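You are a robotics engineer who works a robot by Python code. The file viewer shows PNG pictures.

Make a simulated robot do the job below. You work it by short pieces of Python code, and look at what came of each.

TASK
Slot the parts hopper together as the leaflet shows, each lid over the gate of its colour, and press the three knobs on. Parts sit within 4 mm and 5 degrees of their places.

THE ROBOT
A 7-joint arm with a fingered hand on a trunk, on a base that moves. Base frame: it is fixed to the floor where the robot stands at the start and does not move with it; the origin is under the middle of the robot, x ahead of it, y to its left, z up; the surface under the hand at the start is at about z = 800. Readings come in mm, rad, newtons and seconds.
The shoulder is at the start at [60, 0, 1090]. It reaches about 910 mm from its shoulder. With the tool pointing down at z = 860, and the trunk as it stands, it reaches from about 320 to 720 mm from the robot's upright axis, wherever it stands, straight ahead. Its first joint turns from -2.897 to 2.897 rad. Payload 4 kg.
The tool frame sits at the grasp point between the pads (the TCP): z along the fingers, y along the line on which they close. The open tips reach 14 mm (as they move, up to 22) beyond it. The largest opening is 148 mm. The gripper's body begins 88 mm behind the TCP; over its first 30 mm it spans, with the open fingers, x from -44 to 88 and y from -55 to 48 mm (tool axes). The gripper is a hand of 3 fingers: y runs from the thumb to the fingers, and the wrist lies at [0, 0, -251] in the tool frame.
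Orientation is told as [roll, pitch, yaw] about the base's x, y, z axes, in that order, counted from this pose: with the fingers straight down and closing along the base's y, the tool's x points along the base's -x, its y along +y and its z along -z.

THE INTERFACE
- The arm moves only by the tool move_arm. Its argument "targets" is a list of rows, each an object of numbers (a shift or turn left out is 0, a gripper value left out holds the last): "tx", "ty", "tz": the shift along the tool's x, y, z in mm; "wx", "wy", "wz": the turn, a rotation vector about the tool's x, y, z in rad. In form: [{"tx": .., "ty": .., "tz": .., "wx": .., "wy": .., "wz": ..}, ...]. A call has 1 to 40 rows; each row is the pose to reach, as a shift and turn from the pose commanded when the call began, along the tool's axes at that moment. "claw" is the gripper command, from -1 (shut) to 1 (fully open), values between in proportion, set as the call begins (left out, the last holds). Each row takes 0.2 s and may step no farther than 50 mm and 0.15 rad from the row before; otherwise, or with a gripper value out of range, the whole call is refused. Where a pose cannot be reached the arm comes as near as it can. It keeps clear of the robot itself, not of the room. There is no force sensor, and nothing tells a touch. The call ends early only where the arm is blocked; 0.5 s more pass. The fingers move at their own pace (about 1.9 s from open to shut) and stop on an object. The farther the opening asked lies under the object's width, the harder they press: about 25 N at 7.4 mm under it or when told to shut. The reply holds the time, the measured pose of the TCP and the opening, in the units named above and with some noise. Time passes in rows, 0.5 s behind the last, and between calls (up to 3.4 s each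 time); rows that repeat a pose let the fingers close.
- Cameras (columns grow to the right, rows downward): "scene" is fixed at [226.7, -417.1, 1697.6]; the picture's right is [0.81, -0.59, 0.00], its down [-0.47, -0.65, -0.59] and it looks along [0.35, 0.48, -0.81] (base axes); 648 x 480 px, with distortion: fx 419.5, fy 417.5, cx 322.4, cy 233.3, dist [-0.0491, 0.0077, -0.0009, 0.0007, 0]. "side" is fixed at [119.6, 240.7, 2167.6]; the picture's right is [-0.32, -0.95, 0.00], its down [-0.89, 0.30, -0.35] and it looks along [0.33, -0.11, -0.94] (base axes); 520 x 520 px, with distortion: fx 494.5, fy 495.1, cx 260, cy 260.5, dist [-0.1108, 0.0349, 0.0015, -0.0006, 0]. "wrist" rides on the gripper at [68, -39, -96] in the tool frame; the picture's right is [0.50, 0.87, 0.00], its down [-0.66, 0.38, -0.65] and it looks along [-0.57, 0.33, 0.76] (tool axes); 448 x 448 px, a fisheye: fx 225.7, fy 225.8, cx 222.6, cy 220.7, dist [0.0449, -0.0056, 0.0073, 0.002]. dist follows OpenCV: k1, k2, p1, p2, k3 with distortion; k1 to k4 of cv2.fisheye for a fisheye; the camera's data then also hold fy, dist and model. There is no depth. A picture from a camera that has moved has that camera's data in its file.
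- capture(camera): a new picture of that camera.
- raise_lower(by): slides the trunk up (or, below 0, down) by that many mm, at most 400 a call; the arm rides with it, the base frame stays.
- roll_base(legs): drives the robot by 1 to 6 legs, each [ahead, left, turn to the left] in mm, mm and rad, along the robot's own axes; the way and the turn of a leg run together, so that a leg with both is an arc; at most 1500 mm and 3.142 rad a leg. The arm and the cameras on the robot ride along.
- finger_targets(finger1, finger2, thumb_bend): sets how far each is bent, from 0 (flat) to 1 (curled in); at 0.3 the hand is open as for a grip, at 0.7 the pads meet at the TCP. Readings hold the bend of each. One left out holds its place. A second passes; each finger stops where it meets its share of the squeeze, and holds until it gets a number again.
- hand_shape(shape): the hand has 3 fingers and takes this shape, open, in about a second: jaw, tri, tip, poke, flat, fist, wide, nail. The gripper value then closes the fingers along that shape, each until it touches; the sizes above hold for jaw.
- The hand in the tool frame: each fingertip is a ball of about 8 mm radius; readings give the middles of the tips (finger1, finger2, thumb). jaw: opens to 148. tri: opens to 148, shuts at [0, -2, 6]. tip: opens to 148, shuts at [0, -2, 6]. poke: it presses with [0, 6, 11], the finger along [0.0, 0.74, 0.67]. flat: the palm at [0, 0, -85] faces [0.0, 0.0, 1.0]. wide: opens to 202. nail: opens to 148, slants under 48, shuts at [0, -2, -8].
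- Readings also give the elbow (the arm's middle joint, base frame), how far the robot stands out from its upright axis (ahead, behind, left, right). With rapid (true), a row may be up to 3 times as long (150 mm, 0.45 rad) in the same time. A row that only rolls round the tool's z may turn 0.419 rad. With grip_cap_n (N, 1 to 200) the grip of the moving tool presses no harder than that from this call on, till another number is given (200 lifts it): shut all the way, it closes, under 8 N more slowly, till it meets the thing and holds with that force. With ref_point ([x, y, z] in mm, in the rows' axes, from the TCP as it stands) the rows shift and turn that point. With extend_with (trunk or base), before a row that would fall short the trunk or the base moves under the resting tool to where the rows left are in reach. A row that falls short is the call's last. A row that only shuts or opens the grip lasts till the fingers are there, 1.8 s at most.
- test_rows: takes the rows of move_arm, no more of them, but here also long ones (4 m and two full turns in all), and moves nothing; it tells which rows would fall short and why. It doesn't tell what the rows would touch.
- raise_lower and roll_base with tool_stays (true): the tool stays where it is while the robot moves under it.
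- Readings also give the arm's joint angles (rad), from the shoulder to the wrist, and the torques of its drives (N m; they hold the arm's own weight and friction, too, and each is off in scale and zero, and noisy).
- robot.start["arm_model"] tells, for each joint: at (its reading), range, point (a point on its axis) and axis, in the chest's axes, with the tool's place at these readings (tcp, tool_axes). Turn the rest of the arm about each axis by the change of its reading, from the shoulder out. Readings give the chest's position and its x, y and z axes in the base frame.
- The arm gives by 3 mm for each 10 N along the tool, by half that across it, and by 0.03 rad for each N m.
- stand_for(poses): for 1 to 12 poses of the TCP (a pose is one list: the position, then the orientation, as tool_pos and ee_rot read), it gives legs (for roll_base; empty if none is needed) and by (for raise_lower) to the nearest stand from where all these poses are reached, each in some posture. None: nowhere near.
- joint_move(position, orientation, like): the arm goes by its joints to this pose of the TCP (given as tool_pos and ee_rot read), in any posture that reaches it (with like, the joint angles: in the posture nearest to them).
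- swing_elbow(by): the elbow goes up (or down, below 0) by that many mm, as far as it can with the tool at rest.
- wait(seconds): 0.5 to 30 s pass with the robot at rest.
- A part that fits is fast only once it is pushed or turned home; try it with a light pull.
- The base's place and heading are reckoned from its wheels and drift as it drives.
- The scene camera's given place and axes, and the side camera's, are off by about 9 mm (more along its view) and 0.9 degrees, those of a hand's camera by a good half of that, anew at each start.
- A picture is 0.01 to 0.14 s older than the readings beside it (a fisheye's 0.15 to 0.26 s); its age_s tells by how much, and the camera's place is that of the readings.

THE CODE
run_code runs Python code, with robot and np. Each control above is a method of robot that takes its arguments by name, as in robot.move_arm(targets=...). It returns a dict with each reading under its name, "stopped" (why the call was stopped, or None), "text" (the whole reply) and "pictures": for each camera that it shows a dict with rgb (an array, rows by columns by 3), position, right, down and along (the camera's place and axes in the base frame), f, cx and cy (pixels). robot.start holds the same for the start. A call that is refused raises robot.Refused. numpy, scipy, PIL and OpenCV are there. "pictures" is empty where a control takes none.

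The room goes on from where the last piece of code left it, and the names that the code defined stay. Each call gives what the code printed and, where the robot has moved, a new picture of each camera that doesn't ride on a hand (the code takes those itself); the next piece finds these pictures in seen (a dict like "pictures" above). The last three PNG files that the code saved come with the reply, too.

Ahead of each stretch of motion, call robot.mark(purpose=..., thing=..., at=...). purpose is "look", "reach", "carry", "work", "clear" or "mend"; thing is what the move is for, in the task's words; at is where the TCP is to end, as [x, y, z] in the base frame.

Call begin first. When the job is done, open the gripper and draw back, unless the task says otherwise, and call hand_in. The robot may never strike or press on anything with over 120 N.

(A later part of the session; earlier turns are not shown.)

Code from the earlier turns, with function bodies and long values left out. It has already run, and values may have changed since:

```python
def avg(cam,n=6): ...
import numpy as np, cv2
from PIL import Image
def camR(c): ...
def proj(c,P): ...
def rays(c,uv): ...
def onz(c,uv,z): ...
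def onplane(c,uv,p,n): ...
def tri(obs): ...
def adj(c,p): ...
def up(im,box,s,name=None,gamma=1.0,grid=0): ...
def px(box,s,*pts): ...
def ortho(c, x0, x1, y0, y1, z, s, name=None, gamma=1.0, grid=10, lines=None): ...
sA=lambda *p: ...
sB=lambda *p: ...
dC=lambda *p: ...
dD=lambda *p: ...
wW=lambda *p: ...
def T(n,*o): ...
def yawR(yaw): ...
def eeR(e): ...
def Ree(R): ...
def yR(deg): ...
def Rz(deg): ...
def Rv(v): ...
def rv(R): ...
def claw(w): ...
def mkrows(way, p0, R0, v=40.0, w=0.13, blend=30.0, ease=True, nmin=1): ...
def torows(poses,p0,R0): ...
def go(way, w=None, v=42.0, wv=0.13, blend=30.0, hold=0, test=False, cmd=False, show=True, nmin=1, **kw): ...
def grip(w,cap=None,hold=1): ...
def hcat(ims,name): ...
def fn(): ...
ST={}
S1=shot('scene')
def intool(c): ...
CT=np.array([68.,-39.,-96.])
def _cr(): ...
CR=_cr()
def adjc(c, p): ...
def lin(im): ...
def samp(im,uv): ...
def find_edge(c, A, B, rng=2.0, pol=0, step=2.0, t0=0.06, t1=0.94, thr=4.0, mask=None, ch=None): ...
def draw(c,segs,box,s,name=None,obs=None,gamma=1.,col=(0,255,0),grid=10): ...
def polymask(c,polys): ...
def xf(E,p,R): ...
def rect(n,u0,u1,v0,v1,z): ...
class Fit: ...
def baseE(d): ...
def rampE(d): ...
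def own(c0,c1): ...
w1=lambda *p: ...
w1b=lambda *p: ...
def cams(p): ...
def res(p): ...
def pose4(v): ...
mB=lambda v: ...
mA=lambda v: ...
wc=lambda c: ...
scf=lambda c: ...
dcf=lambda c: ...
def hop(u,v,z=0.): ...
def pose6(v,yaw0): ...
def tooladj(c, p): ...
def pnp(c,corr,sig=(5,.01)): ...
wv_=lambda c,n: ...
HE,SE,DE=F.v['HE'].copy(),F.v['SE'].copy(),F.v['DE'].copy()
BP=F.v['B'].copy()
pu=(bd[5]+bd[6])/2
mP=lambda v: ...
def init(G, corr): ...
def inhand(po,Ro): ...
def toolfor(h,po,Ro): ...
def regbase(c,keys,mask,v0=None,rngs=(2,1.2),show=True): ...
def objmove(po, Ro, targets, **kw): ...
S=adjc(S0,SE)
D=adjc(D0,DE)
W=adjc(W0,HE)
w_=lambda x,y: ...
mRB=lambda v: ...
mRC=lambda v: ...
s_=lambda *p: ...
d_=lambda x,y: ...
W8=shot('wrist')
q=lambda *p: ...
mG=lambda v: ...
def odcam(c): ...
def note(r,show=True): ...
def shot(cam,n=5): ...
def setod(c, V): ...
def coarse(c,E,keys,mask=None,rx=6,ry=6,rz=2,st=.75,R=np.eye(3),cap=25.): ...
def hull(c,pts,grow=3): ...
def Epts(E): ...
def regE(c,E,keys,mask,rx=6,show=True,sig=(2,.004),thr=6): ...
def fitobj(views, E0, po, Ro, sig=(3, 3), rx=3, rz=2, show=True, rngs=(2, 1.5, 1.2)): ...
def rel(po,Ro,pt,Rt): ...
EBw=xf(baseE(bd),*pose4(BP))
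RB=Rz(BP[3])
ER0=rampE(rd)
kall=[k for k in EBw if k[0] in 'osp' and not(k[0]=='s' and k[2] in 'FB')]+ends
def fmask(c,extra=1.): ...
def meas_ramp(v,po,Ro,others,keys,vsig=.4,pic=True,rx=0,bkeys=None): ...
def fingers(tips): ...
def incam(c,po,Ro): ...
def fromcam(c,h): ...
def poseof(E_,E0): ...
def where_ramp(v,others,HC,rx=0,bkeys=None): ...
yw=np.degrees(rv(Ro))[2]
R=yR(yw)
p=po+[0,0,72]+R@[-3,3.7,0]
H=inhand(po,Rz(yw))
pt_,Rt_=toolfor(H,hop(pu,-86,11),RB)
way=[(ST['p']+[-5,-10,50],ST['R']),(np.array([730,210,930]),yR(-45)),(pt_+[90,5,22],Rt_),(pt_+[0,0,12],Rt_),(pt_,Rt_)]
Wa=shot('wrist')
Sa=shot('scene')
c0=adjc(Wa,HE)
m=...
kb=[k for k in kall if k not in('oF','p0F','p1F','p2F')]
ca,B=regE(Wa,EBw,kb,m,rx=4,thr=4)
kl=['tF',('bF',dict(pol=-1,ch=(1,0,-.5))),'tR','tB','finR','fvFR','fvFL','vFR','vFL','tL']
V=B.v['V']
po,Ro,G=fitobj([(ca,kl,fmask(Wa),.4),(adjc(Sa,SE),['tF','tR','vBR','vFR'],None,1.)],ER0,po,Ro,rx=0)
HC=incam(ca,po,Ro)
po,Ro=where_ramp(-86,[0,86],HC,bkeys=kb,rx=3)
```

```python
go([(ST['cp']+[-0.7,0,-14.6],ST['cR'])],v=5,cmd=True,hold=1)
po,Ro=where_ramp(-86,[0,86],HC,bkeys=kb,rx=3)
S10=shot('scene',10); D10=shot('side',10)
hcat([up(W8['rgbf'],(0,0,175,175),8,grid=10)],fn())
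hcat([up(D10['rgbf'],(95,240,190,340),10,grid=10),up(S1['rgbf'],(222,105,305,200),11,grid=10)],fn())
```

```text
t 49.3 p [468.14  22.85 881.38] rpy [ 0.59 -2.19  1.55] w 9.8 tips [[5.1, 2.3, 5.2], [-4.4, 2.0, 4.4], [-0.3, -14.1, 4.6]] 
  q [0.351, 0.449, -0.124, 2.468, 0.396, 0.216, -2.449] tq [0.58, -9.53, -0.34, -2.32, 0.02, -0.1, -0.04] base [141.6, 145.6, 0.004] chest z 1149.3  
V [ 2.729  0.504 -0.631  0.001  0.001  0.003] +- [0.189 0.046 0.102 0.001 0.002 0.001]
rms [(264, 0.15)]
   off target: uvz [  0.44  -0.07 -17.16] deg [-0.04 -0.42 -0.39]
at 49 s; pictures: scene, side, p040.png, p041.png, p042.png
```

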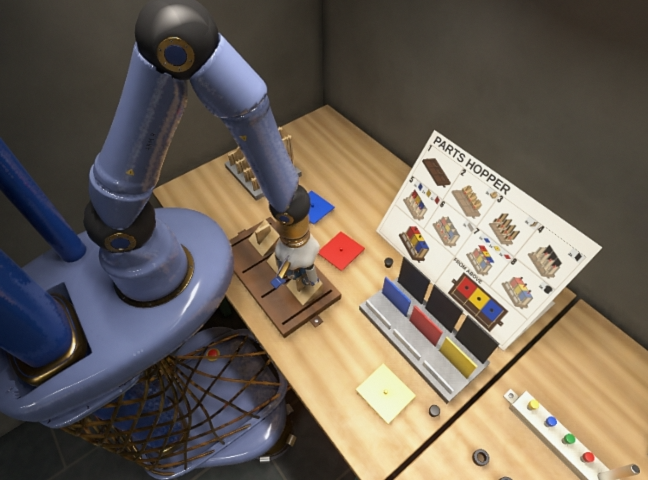

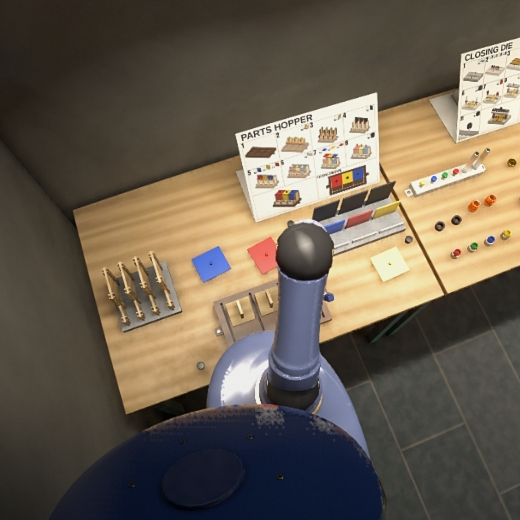

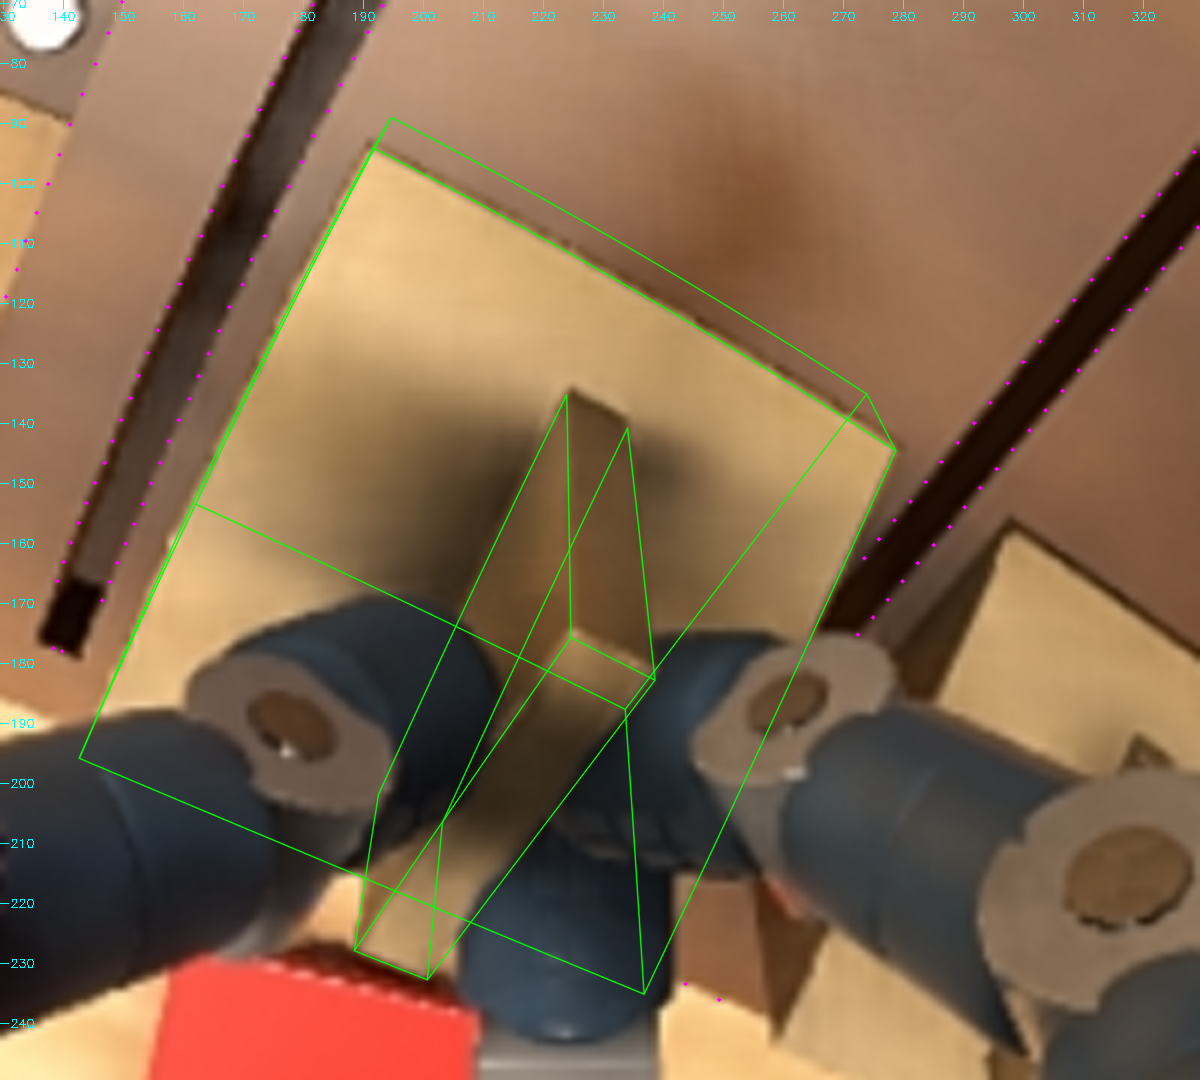

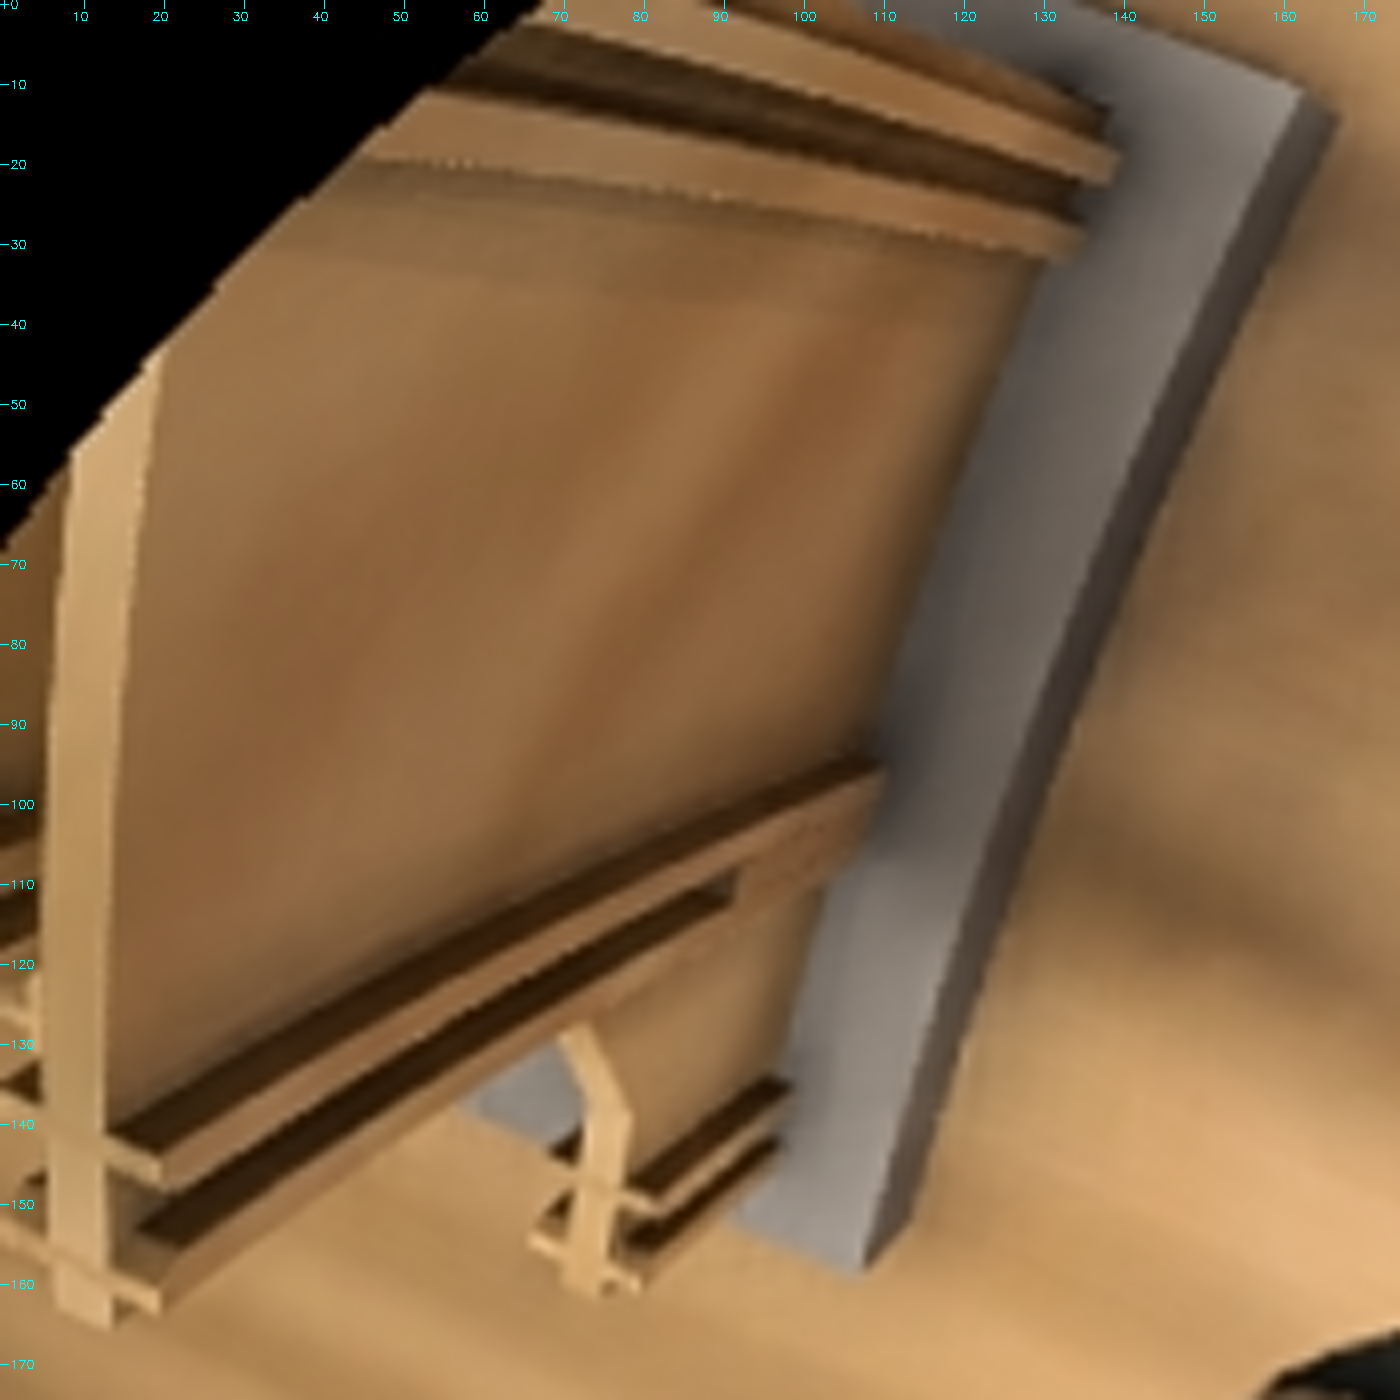

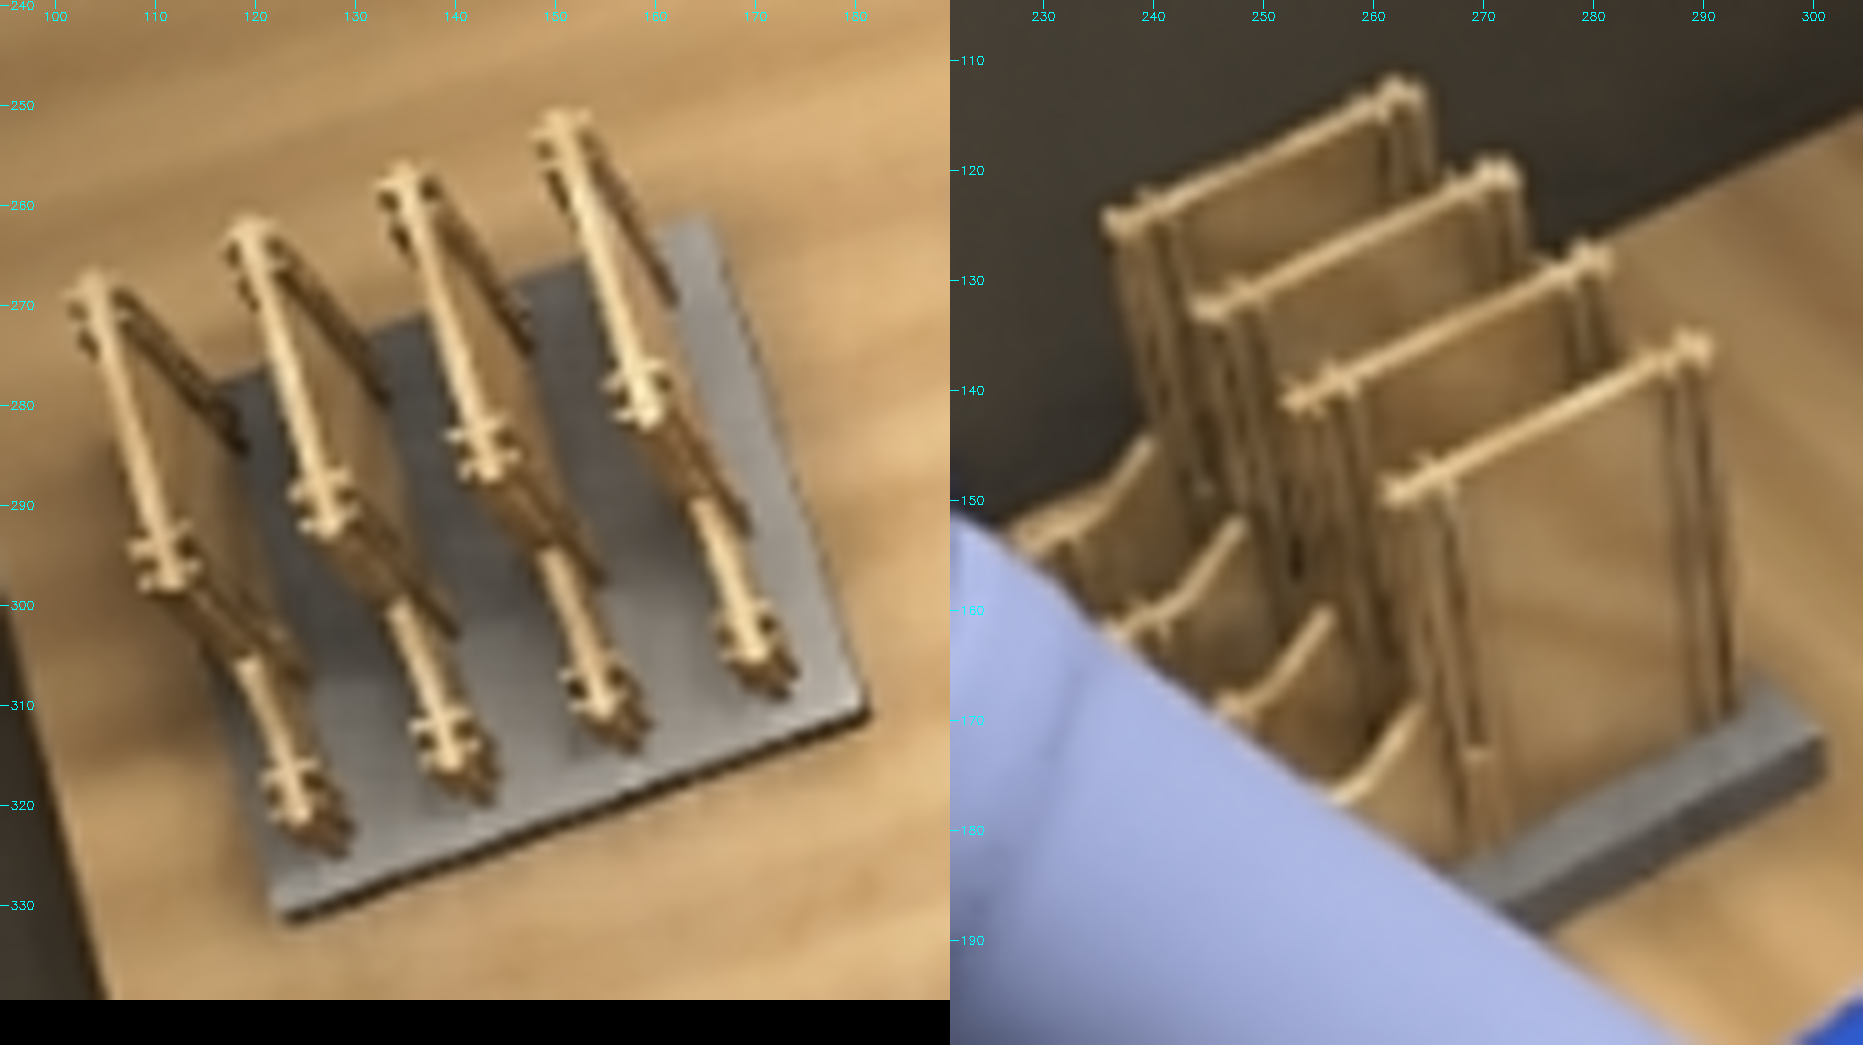

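```python
W8o=odcam(W8); W8o['tR']=camR(W8o)@CR.T; W8o['tp']=W8o['position']-W8o['tR']@CT
c0=adjc(W8o,HE); m=fmask(W8o)|hull(c0,Epts(xf(ER0,hop(pu,0,-17.5),RB)),1)
c8,B=regE(W8o,EBw,kall+['f0F','f2F'],m,rx=4,thr=5)
q=lambda *p:px((0,0),8,p); d_=lambda *p:px((95,240),10,p); s_=lambda x,y:px((222,105),11,(x-950,y)); w_=lambda x,y:px((250,228),8,(x-630,y))
a=T('top front',(c8,q(84,1318)),(D,d_(651,424)),(S,s_(1383,497)),(W,w_(1068,638)))
b=T('top back',(D,d_(558,108)),(S,s_(1708,341)),(W,w_(803,775)))
T('low front',(c8,q(583,1291)),(D,d_(756,668)),(W,w_(1115,262)))
T('slope top',(c8,q(570,1028)),(D,d_(701,500)),(S,s_(1422,703)),(W,w_(1004,408)))
T('1 front',(D,d_(492,479)),(S,s_(1284,404)),(W,w_(1180,662)))
T('1 back',(D,d_(400,162)),(S,s_(1606,254)),(W,w_(926,797)))
T('3 front',(D,d_(173,592)),(S,s_(1105,225)),(W,w_(1380,700)))
T('3 back',(D,d_(90,272)),(S,s_(1420,90)),(W,w_(1133,825)))
T('rack FR',(c8,q(862,1272)),(D,d_(866,700)),(W,w_(1032,88)))
T('rack BR',(c8,q(1303,92)),(D,d_(706,210)),(S,s_(1822,735)),(W,w_(688,398)))
e=(b-a); e[2]=0; e/=np.linalg.norm(e); n=np.array([-e[1],e[0],0]); print(np.degrees(np.arctan2(e[1],e[0])))
def loc(p,off): P=onplane(c8,q(*p),a+n*off,n)[0]-a; return np.array([P@e,P[2]]).round(1)
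for nm,p,off in[('topfront',(112,1330),-2.5),('low front',(603,1298),-2.5),('slope start',(633,1118),-2.5),('slope top',(585,1023),-2.5),('g rib1 root',(112,1272),-2.5),('g rib1 root',(112,1292),-2.5),('g rib2 root',(107,1140),-2.5),('g rib2 root',(107,1165),-2.5),('g rib1',(160,1315),-6.5),('g rib1',(160,1290),-6.5),('g rib2',(162,1187),-6.5),('g rib2',(162,1160),-6.5),('stop',(735,870),-6.5),('stop',(735,905),-6.5),('g rib2 bot',(885,765),-6.5),('b rib1',(1070,258),-6.5),('b rib1',(1085,228),-6.5),('b rib2',(1112,185),-6.5),('b rib2',(1120,155),-6.5),('back end',(1112,110),-2.5),('l rib2',(653,1195),-6.5),('l rib2',(650,1212),-6.5),('l rib1',(640,1278),-6.5),('l rib1',(637,1294),-6.5),('l rib2 bot',(792,1085),-6.5),('l rib1 bot',(782,1145),-6.5)]: print(nm,loc(p,off))
```

```text
V [ 1.593  0.337  1.023  0.    -0.002  0.002] +- [0.302 0.231 0.466 0.001 0.001 0.001]
rms [(304, 0.15)]
top front [582.59 370.26 949.17] [array([-2.3,  1.1]), array([-0. , -0.2]), array([-0.2, -0.1]), array([-0.8, -0.7])]
top back [678.59 371.11 947.1 ] [array([ 0.2, -0.2]), array([0.4, 0.2]), array([0.9, 0. ])]
low front [537.14 369.34 864.97] [array([-1.7,  1. ]), array([-0.2, -0.3]), array([-0.6, -0.8])]
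slope top [582.02 367.81 882.98] [array([-1.7, -0.7]), array([ 0.4, -0.4]), array([-0.4, -0.1]), array([-0.2, -0.5])]
1 front [580.96 413.56 950.11] [array([ 0.1, -0.2]), array([-0.1, -0.2]), array([ 0.1, -0.3])]
1 back [676.93 415.63 947.62] [array([ 0.2, -0.2]), array([ 0.3, -0.1]), array([ 0.7, -0.2])]
3 front [578.3  501.29 950.54] [array([ 0. , -0.3]), array([-0.4, -0. ]), array([-0.1, -0.2])]
3 back [674.03 503.14 947.59] [array([ 0.1, -0.4]), array([ 0.1, -0.1]), array([ 0.4, -0.3])]
rack FR [529.58 346.   823.22] [array([-0.2,  0.2]), array([-0.1,  0.3]), array([-0.5,  0.1])]
rack BR [688.74 350.97 821.13] [array([ 0.4, -0.4]), array([-0.1,  0.3]), array([-0.1,  0.1]), array([-0.3,  0.3])]
0.5084959786633327
topfront [-0.7 -2.4]
low front [-47.3 -89.6]
slope start [-21.4 -88.6]
slope top [ -3.  -72.3]
g rib1 root [ 4.3 -2.6]
g rib1 root [ 2.6 -2.5]
g rib2 root [15.4 -2.2]
g rib2 root [13.4 -2.2]
g rib1 [ 1.8 -3.4]
g rib1 [ 4.  -3.4]
g rib2 [12.5 -3.6]
g rib2 [14.7 -3.6]
stop [ 10.5 -91.2]
stop [  5.6 -93.7]
g rib2 bot [  15.6 -125.7]
b rib1 [  79.2 -121.8]
b rib1 [  82.8 -122.2]
b rib2 [  88.2 -124.2]
b rib2 [  91.5 -122.6]
back end [  95.7 -125. ]
l rib2 [-30.7 -89.8]
l rib2 [-33.2 -90. ]
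l rib1 [-43.2 -90.7]
l rib1 [-45.5 -90.7]
l rib2 bot [ -30.9 -126.9]
l rib1 bot [ -41.4 -129.1]
at 49 s; pictures: none, as the robot has not moved
```

```python
def divE(d):
    # origin: middle of the lower edge.  L,t,H,ut(front of tall part),hl,us,hs,rib height,rib start z
    L,t,Hh,ut,hl,us,hs,rp,z0=d[:9]; ribs=np.reshape(d[9:21],(6,2)); a=L/2; b=t/2; E={}
    for s,v in(('R',-b),('L',b)):
        prof=[(-a,0),(a,0),(a,Hh),(ut,Hh),(ut,hs),(us,hl),(-a,hl)]
        for n,p,q in zip(('bot','back','top','tfront','slope','low','front'),prof,prof[1:]+prof[:1]): E[n+s]=((p[0],v,p[1]),(q[0],v,q[1]))
        w=np.sign(v)*(b+rp)
        for i,(u0,u1) in enumerate(ribs):
            h=hl if i<2 else Hh
            for j,u in enumerate((u0,u1)):
                E['r%d%d%s'%(i,j,s)]=((u,w,z0),(u,w,h)); E['rr%d%d%s'%(i,j,s)]=((u,v,z0),(u,v,h)); E['rt%d%d%s'%(i,j,s)]=((u,v,h),(u,w,h))
            E['re%d%s'%(i,s)]=((u0,w,h),(u1,w,h))
    E['eLow']=((-a,-b,hl),(-a,b,hl)); E['eTopF']=((ut,-b,Hh),(ut,b,Hh)); E['eTopB']=((a,-b,Hh),(a,b,Hh)); E['eBot']=((-a,-b,0),(-a,b,0))
    return E
dd=np.array([139.8,5.2,142,-24,55,-45,71,4,17.5, -69,-66.7,-56.8,-54.3, -22,-19.8,-11.2,-9, 56,58.5,64.5,67])
DIV=[np.array([606.3,369.8+43.8*i,805.5]) for i in range(4)]
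for i in range(4): DIV[i][0]-=43.8*i*np.sin(np.radians(1.6))
robot.mark(purpose='clear',thing='third ramp',at=[468,23,960])
grip(25)
go([(ST['cp']+[0,0,45],ST['cR']),(ST['cp']+[40,40,85],yR(BP[3]))],cmd=True,blend=20)
R=yR(BP[3]); p=DIV[0]+RB@[20,5,142+28]
robot.mark(purpose='reach',thing='first divider',at=[float(p[0]),float(p[1]),930])
note(robot.roll_base(legs=[[-70,0,0]]))
go([(p+[-20,-70,12],R),(p,R)],w=30,hold=1)
Wd1=shot('wrist')
draw(adjc(Wd1,HE),[e for i in range(2) for k,e in xf(divE(dd),DIV[i],RB).items() if k[:2] not in('rr',)],(100,0,400,300),5,fn());
```

```text
t 50.8 p [468.23  22.25 878.78] rpy [ 0.72 -2.21  1.71] w 26.8 tips [[16.6, 9.9, 6.1], [-17.5, 11.1, 6.1], [0.2, -20.7, 5.7]] 
  q [0.356, 0.452, -0.12, 2.468, 0.396, 0.215, -2.45] tq [0.27, -11.41, -0.73, -2.76, -0.02, 0.05, 0.01] base [141.6, 145.5, 0.004] chest z 1149.2  
t 52.3 p [507.58  62.55 964.88] rpy [-0.33 -0.34  1.69] w 25.8 tips [[18.2, 10.0, 5.8], [-17.4, 10.6, 6.1], [0.2, -20.7, 5.7]] 
  q [-0.063, 0.241, -0.363, 2.351, 0.155, 0.562, -2.023] tq [0.47, -9.58, -0.39, -4.39, 0.04, 0.06, -0.06] base [141.6, 145.5, 0.004] chest z 1149.6  
t 53.6 p [436.58  62.73 964.44] rpy [-0.21 -0.41  1.7 ] w 25.8 tips [[18.2, 10.0, 5.8], [-17.4, 10.6, 6.1], [0.2, -20.7, 5.7]] 
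  q [-0.061, 0.241, -0.361, 2.353, 0.157, 0.56, -2.026] tq [0.08, -9.56, -0.96, -4.31, 0.02, -0.05, -0.01] base [76.6, 143.1, 0.002] chest z 1148.8  
t 56.8 p [627.   375.34 975.77] rpy [0.14 0.02 1.71] w 30.1 tips [[19.0, 11.4, 6.3], [-19.6, 12.2, 5.8], [0.4, -23.2, 5.9]] 
  q [-0.555, 0.744, -0.194, 1.419, 0.161, 0.993, -1.278] tq [0.28, -18.91, -1.12, -6.08, -0.02, 0.03, 0.03] base [77.0, 143.2, 0.002] chest z 1150.1
at 57 s; pictures: scene, side, p043.png
```

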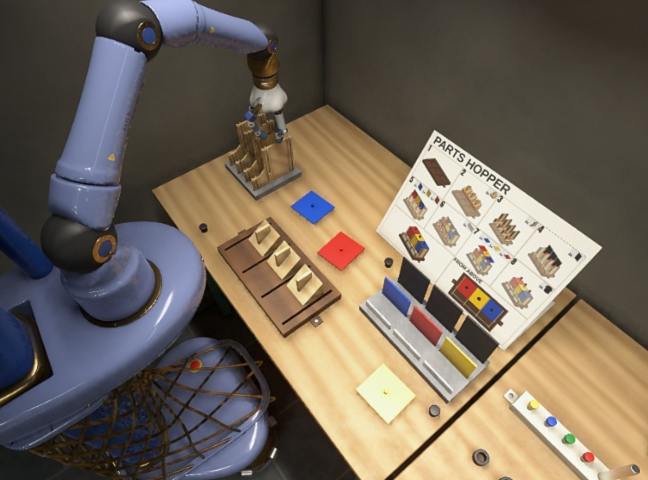

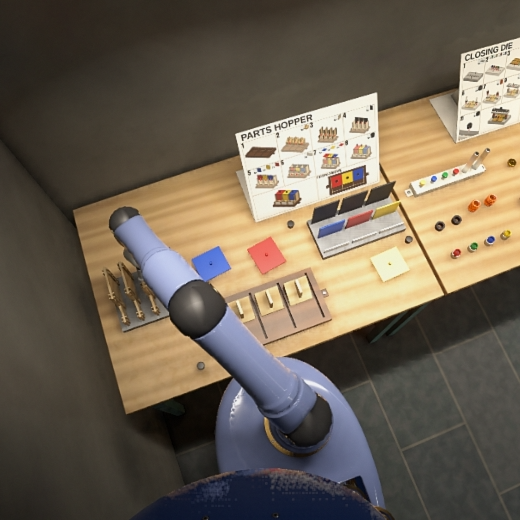

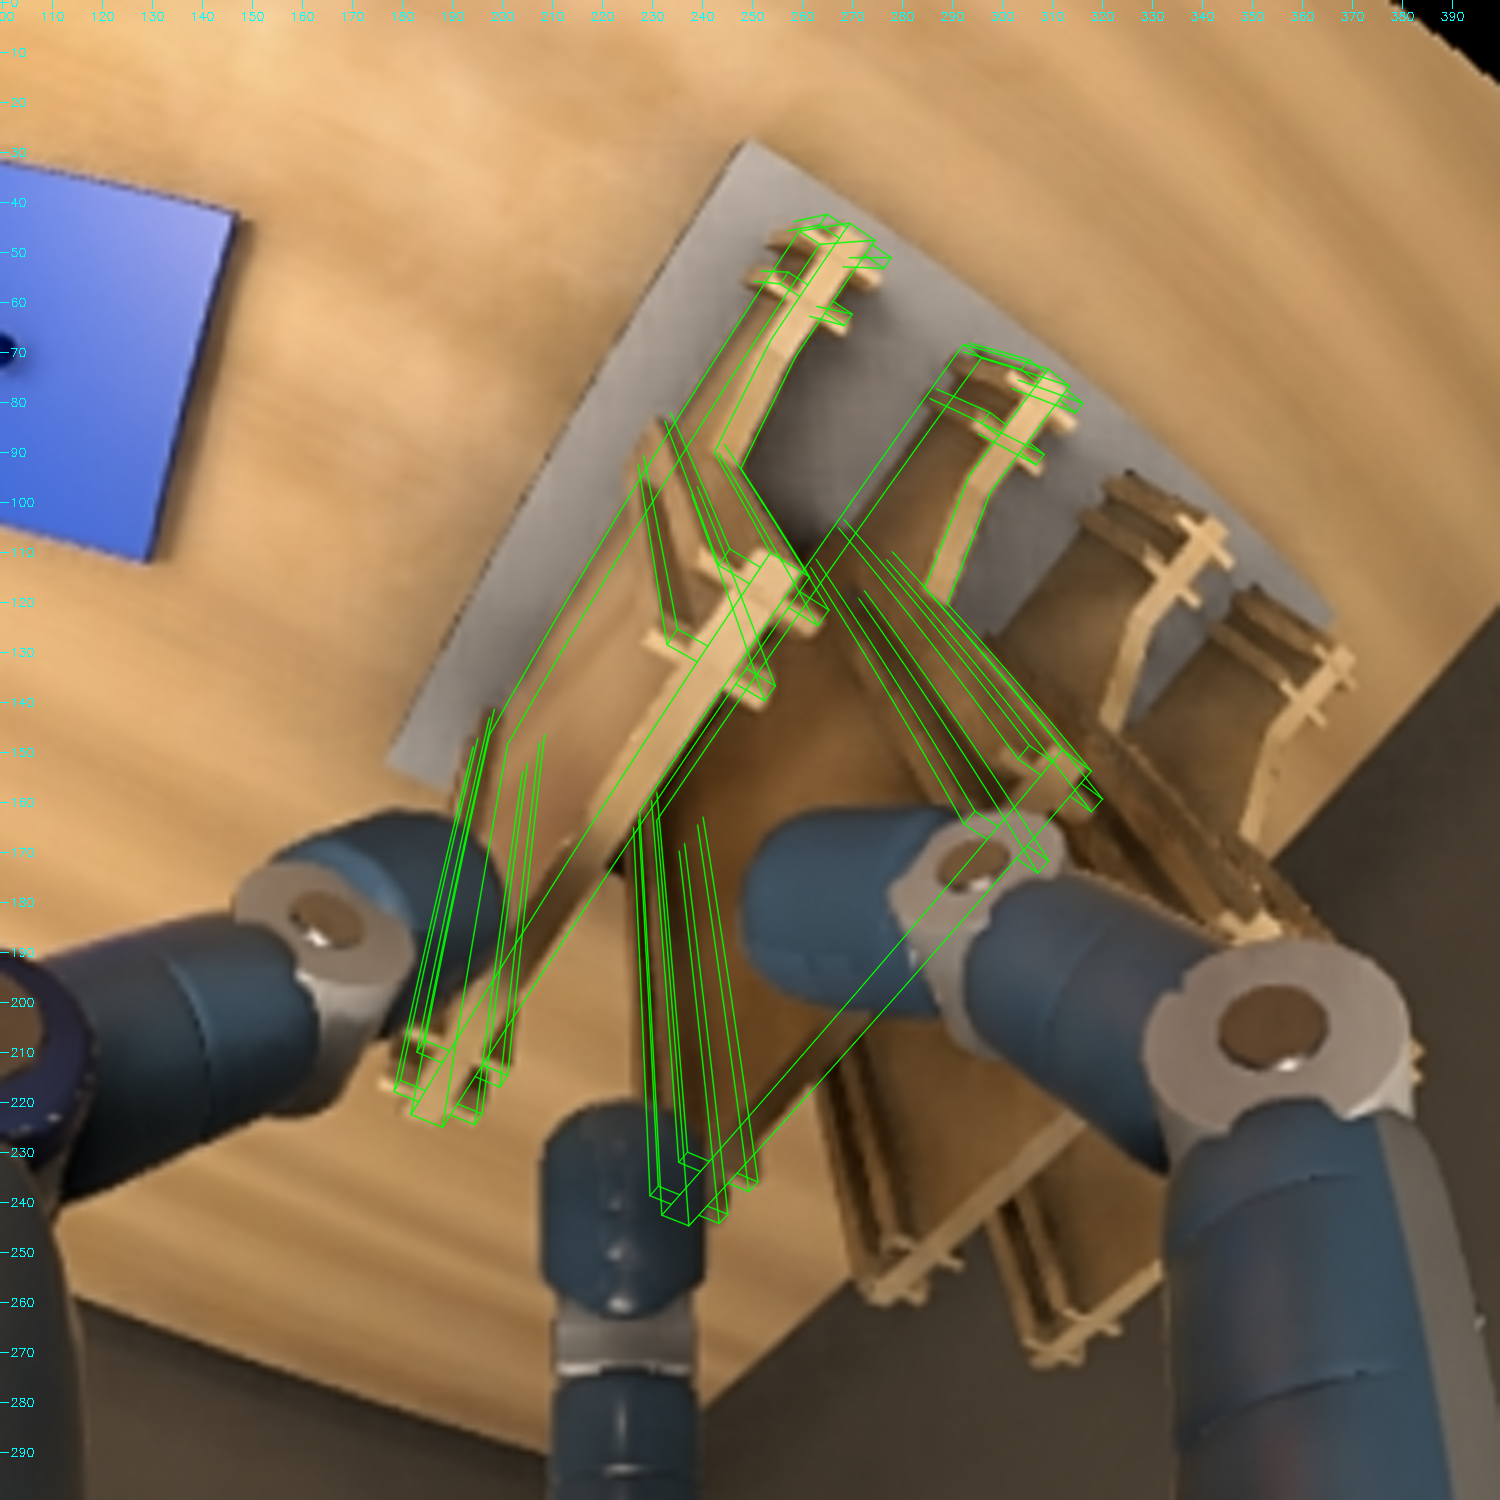

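```python
hcat([up(Wd1['rgbf'],(220,30,290,150),10,grid=10),up(Wd1['rgbf'],(170,185,215,230),14,grid=10)],fn())
up(Wd1['rgbf'],(275,60,385,180),12,fn(),grid=10);
```

```text
at 57 s; pictures: p044.png, p045.png
```

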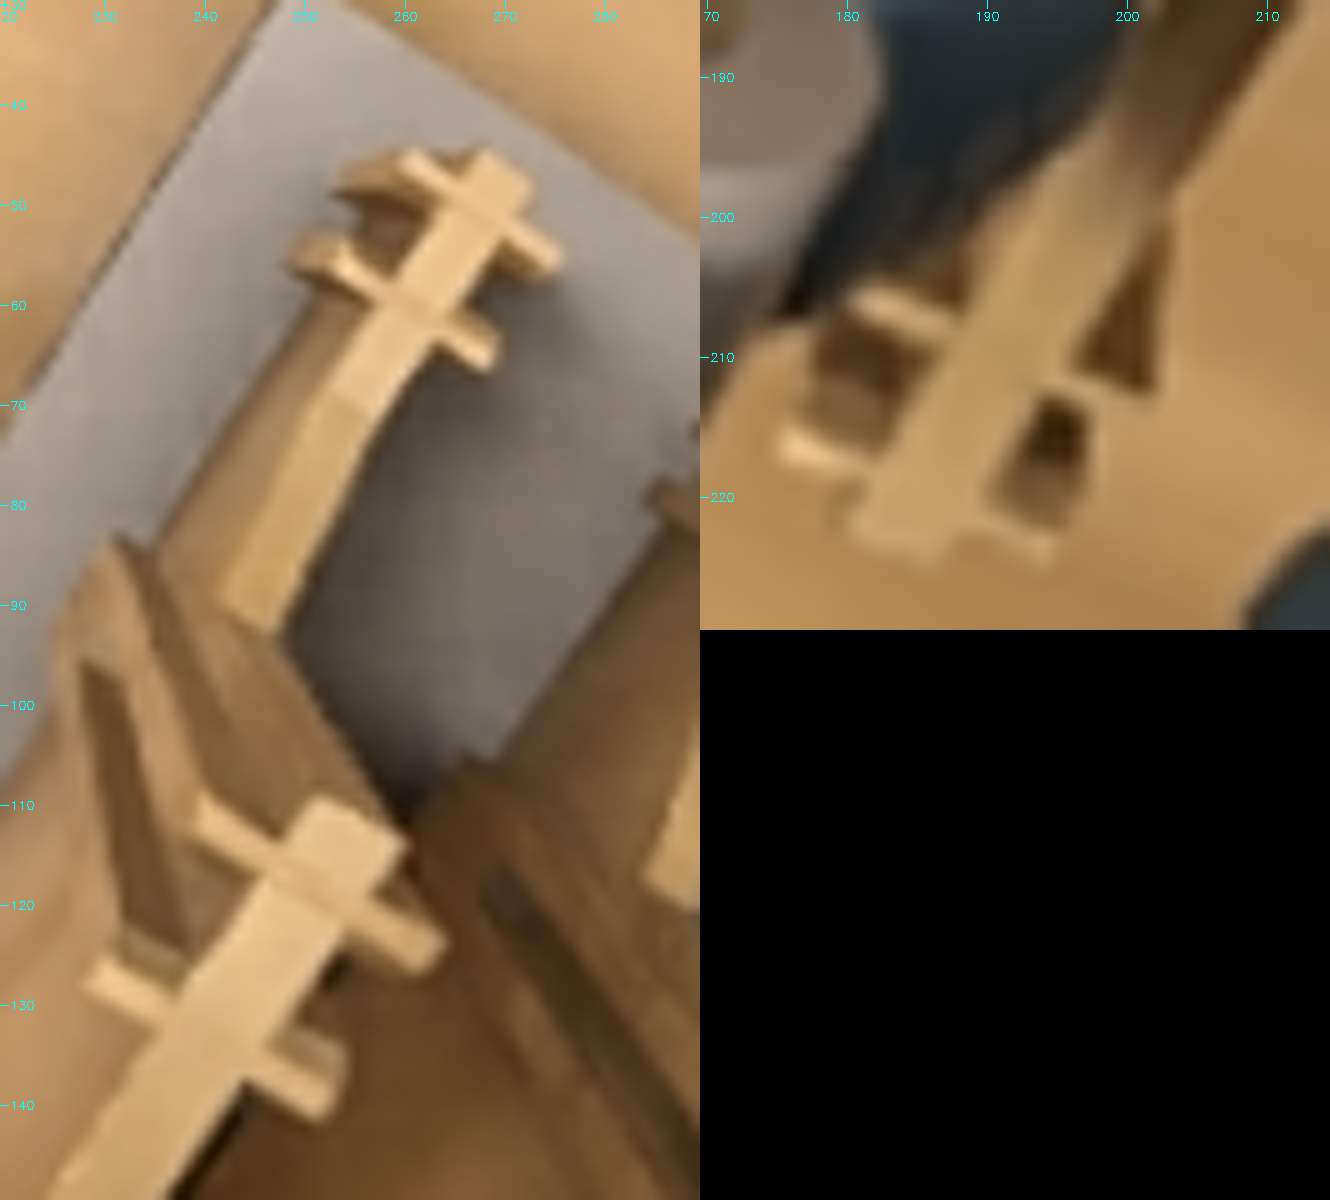

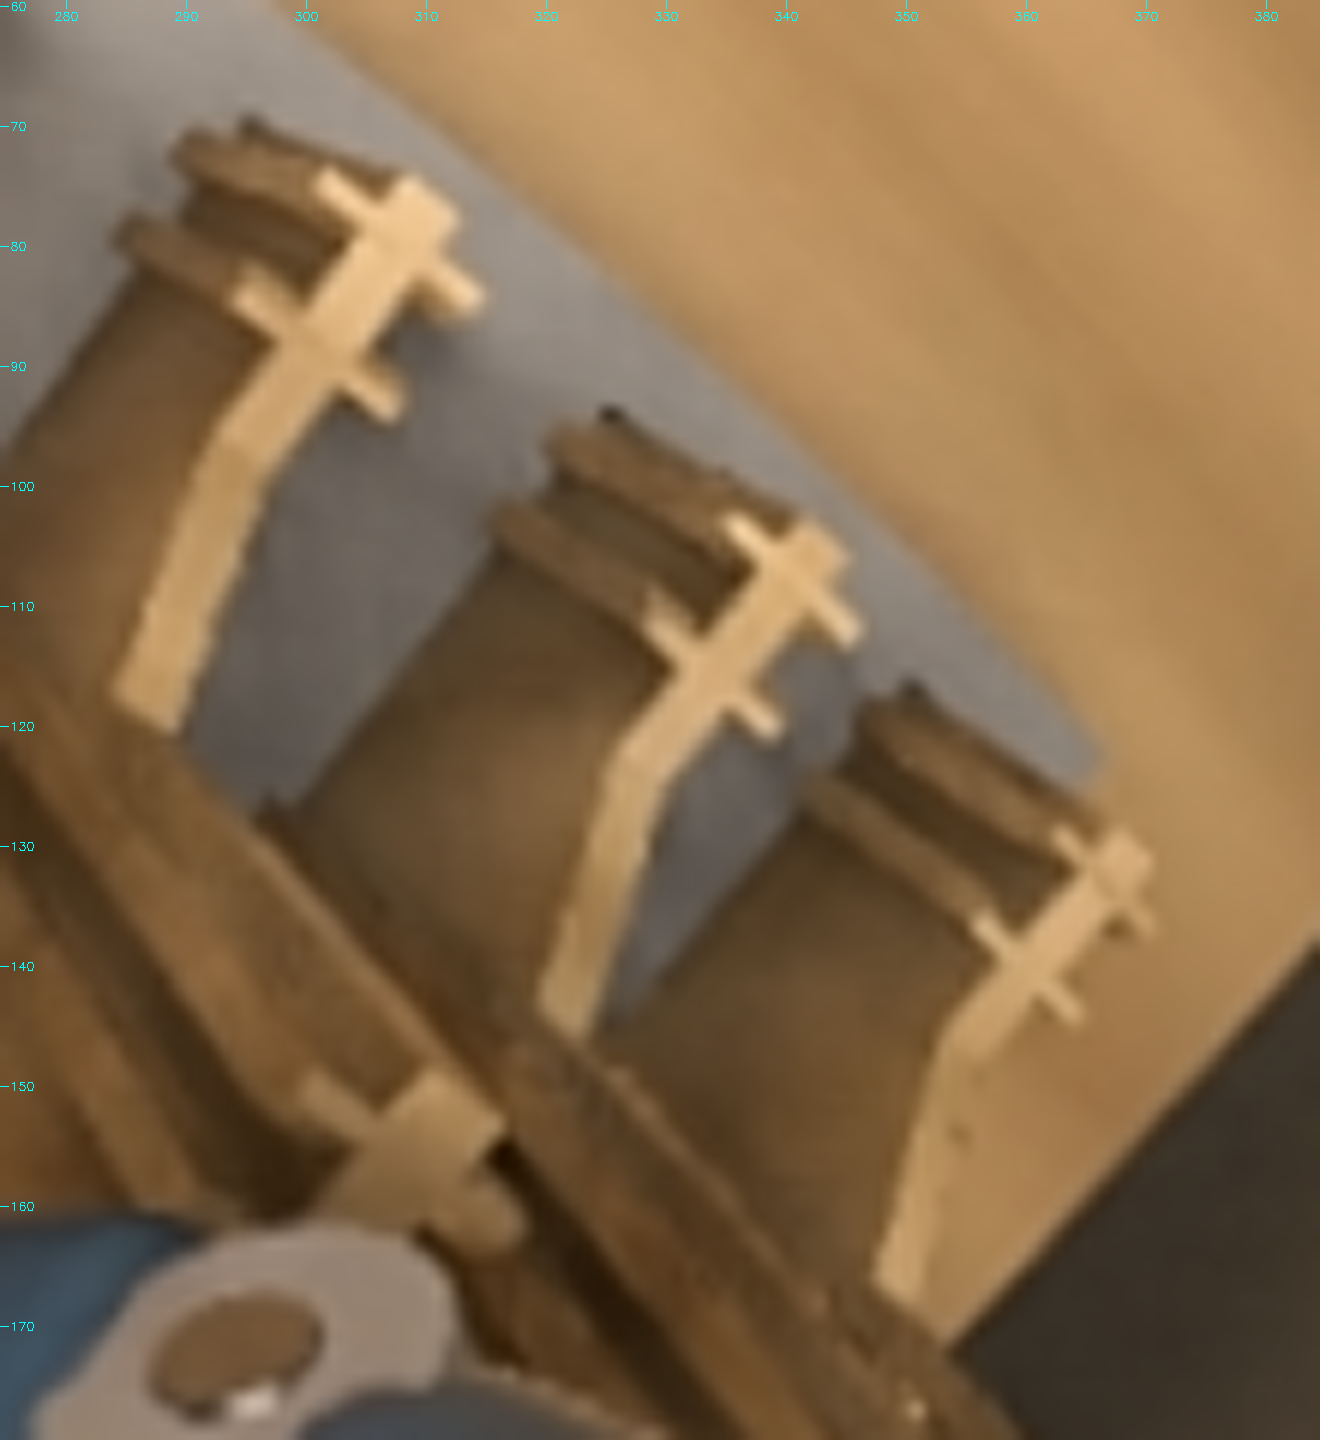

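```python
cd1=adjc(Wd1,HE)
def rectify(c,po,Ro,u0,u1,v0,v1,z,s,gamma=1.,grid=5,plane='uv'):
    us=u0+(np.arange(int((u1-u0)*s))+.5)/s; vs=v1-(np.arange(int((v1-v0)*s))+.5)/s; U,V=np.meshgrid(us,vs); Z=np.full(U.shape,z)
    P=np.stack({'uv':[U,V,Z],'uz':[U,Z,V],'vz':[Z,U,V]}[plane],-1).reshape(-1,3)@Ro.T+po
    im=samp(c['rgbf'],proj(c,P).reshape(U.shape+(2,))); im=(255*(np.clip(im,0,255)/255.)**gamma).astype(np.uint8).copy()
    for u in range(int(np.ceil(u0)),int(u1)):
        X=int((u-u0)*s); cv2.line(im,(X,0),(X,10 if u%grid==0 else 4),(0,255,255),1)
        if u%grid==0: cv2.putText(im,str(u),(X-10,22),0,.4,(0,255,255),1)
    for v in range(int(np.ceil(v0)),int(v1)):
        Y=int((v1-v)*s); cv2.line(im,(0,Y),(10 if v%grid==0 else 4,Y),(0,255,255),1)
        if v%grid==0: cv2.putText(im,str(v),(12,Y+4),0,.4,(0,255,255),1)
    return im
def vcat(ims,name):
    w=max(i.shape[1] for i in ims); Image.fromarray(np.vstack([np.pad(i,((0,2),(0,w-i.shape[1]),(0,0))) for i in ims])).save(name)
vcat([rectify(cd1,DIV[0],RB,-32,78,-14,14,142,16),rectify(cd1,DIV[0],RB,-78,-20,-14,14,55,16),rectify(cd1,DIV[1],RB,-78,-20,-14,14,55,16)],fn())
```

```text
at 57 s; pictures: p046.png
```

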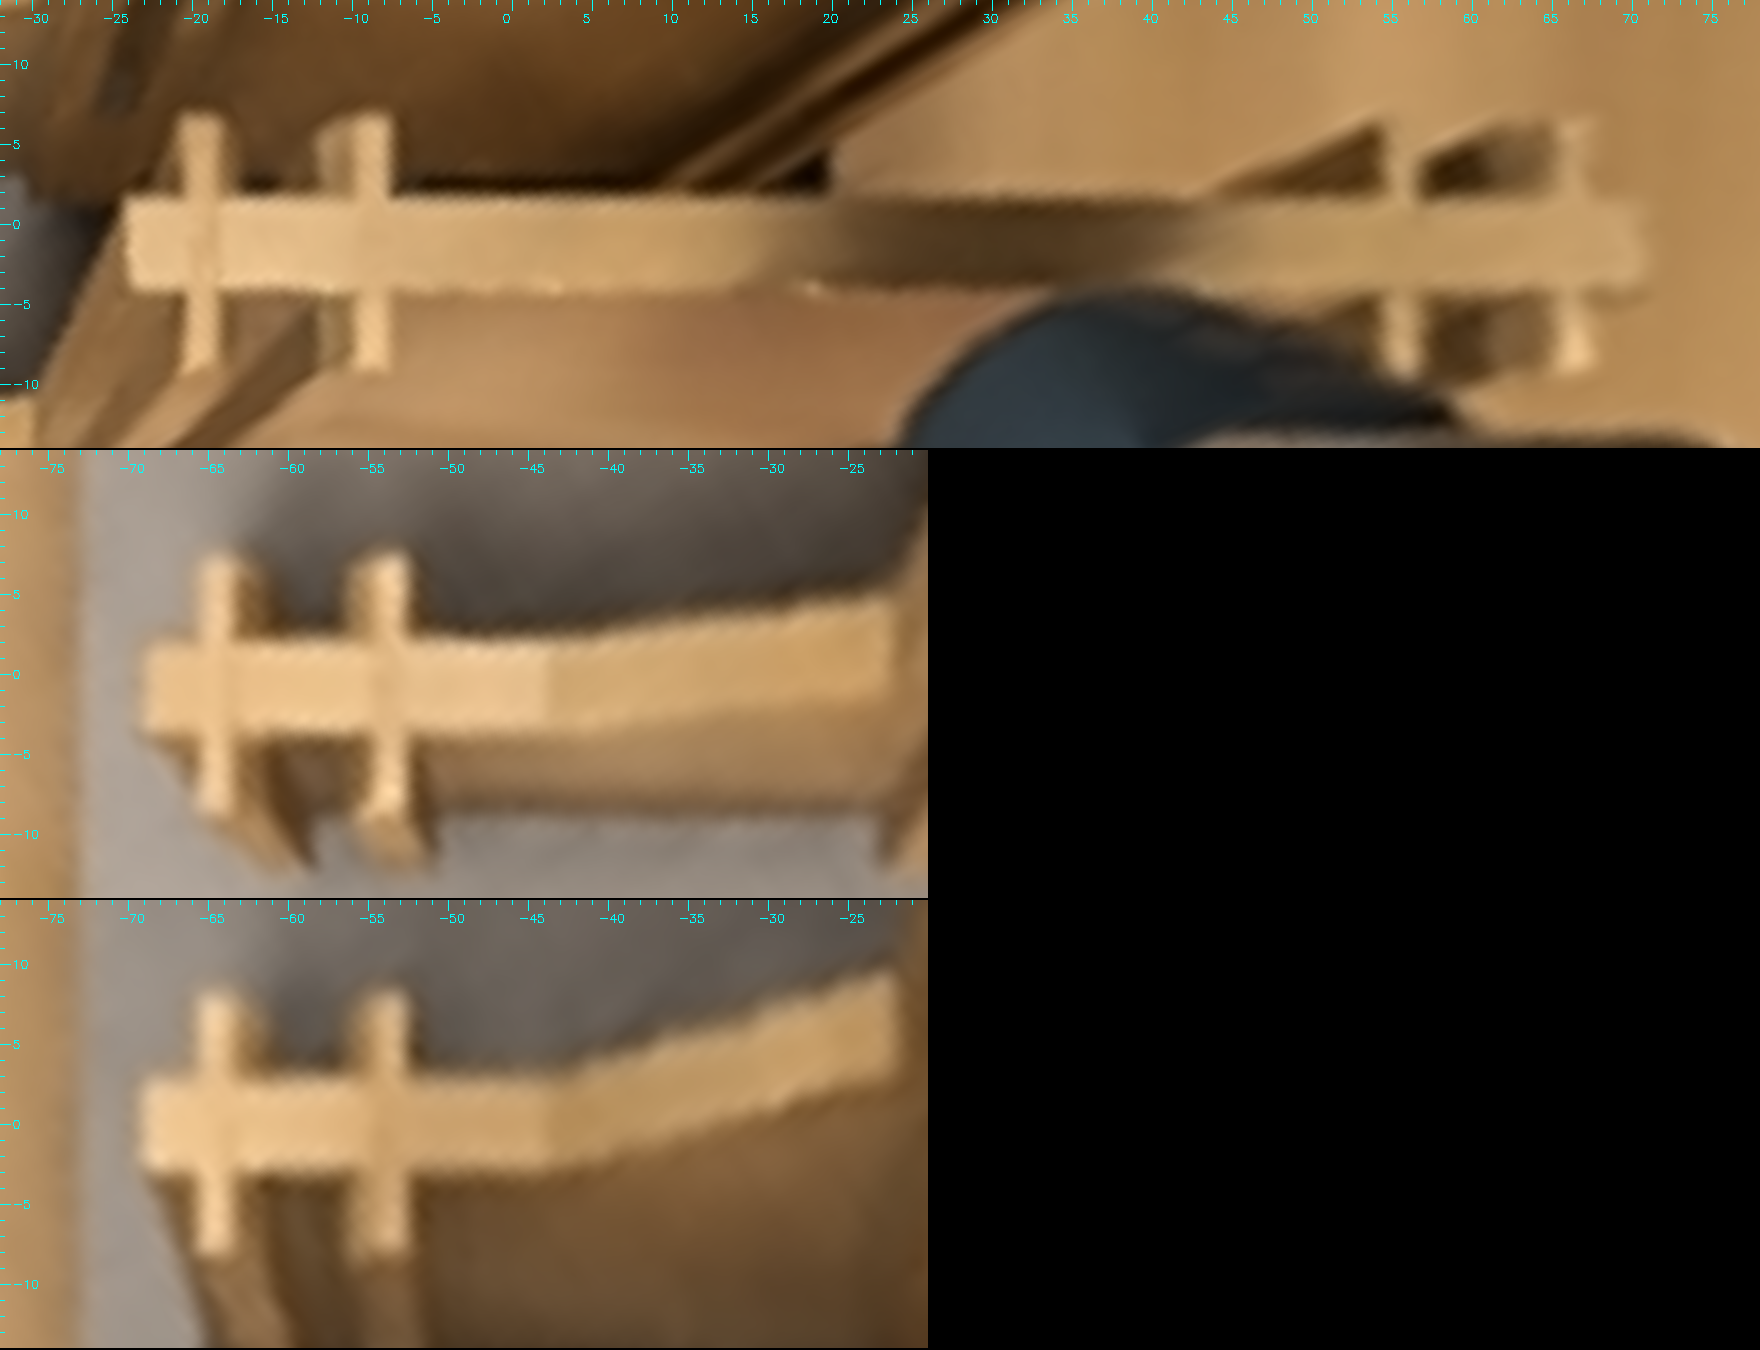

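```python
ch=[-59.7,-14.7,60.3]
dd=np.array([139.8,5.5,142,-24.7,55,-44.5,71,5,17.5]+[c+o for c in ch for o in(-6.4,-4.2,4.2,6.4)])
R=yR(BP[3]); p=DIV[0]+RB@[20,3,142-18]
go([(p+[0,0,25],R),(p,R)],v=22,blend=6)
Wd2=shot('wrist')
grip(0)
Wd3=shot('wrist')
DIV[0]=DIV[0]+RB@[0.7,-.7,0]
hcat([draw(adjc(Wd3,HE),[e for k,e in xf(divE(dd),DIV[0],RB).items() if k[:2] not in('rr',)],(150,20,330,280),5),up(Wd3['rgbf'],(150,20,330,280),5)],fn());
```

```text
t 58.2 p [625.78 371.19 929.63] rpy [-0.2  -0.14  1.71] w 30.1 tips [[19.0, 11.4, 6.3], [-19.6, 12.2, 5.8], [0.4, -23.2, 5.9]] 
  q [-0.569, 0.815, -0.216, 1.454, 0.197, 0.894, -1.307] tq [0.11, -19.59, -1.25, -5.58, -0.07, 0.01, 0.01] base [77.0, 143.1, 0.002] chest z 1149.9  
t 59.6 p [625.82 371.29 929.76] rpy [-0.19 -0.16  1.71] w 9.2 tips [[8.6, 5.6, 6.7], [-11.9, 6.8, 4.1], [0.7, -13.9, 5.9]] 
  q [-0.569, 0.813, -0.216, 1.456, 0.197, 0.892, -1.306] tq [0.22, -18.76, -1.85, -5.75, 0.01, -0.03, 0.04] base [77.0, 143.2, 0.002] chest z 1149.9
at 60 s; pictures: scene, side, p047.png
```

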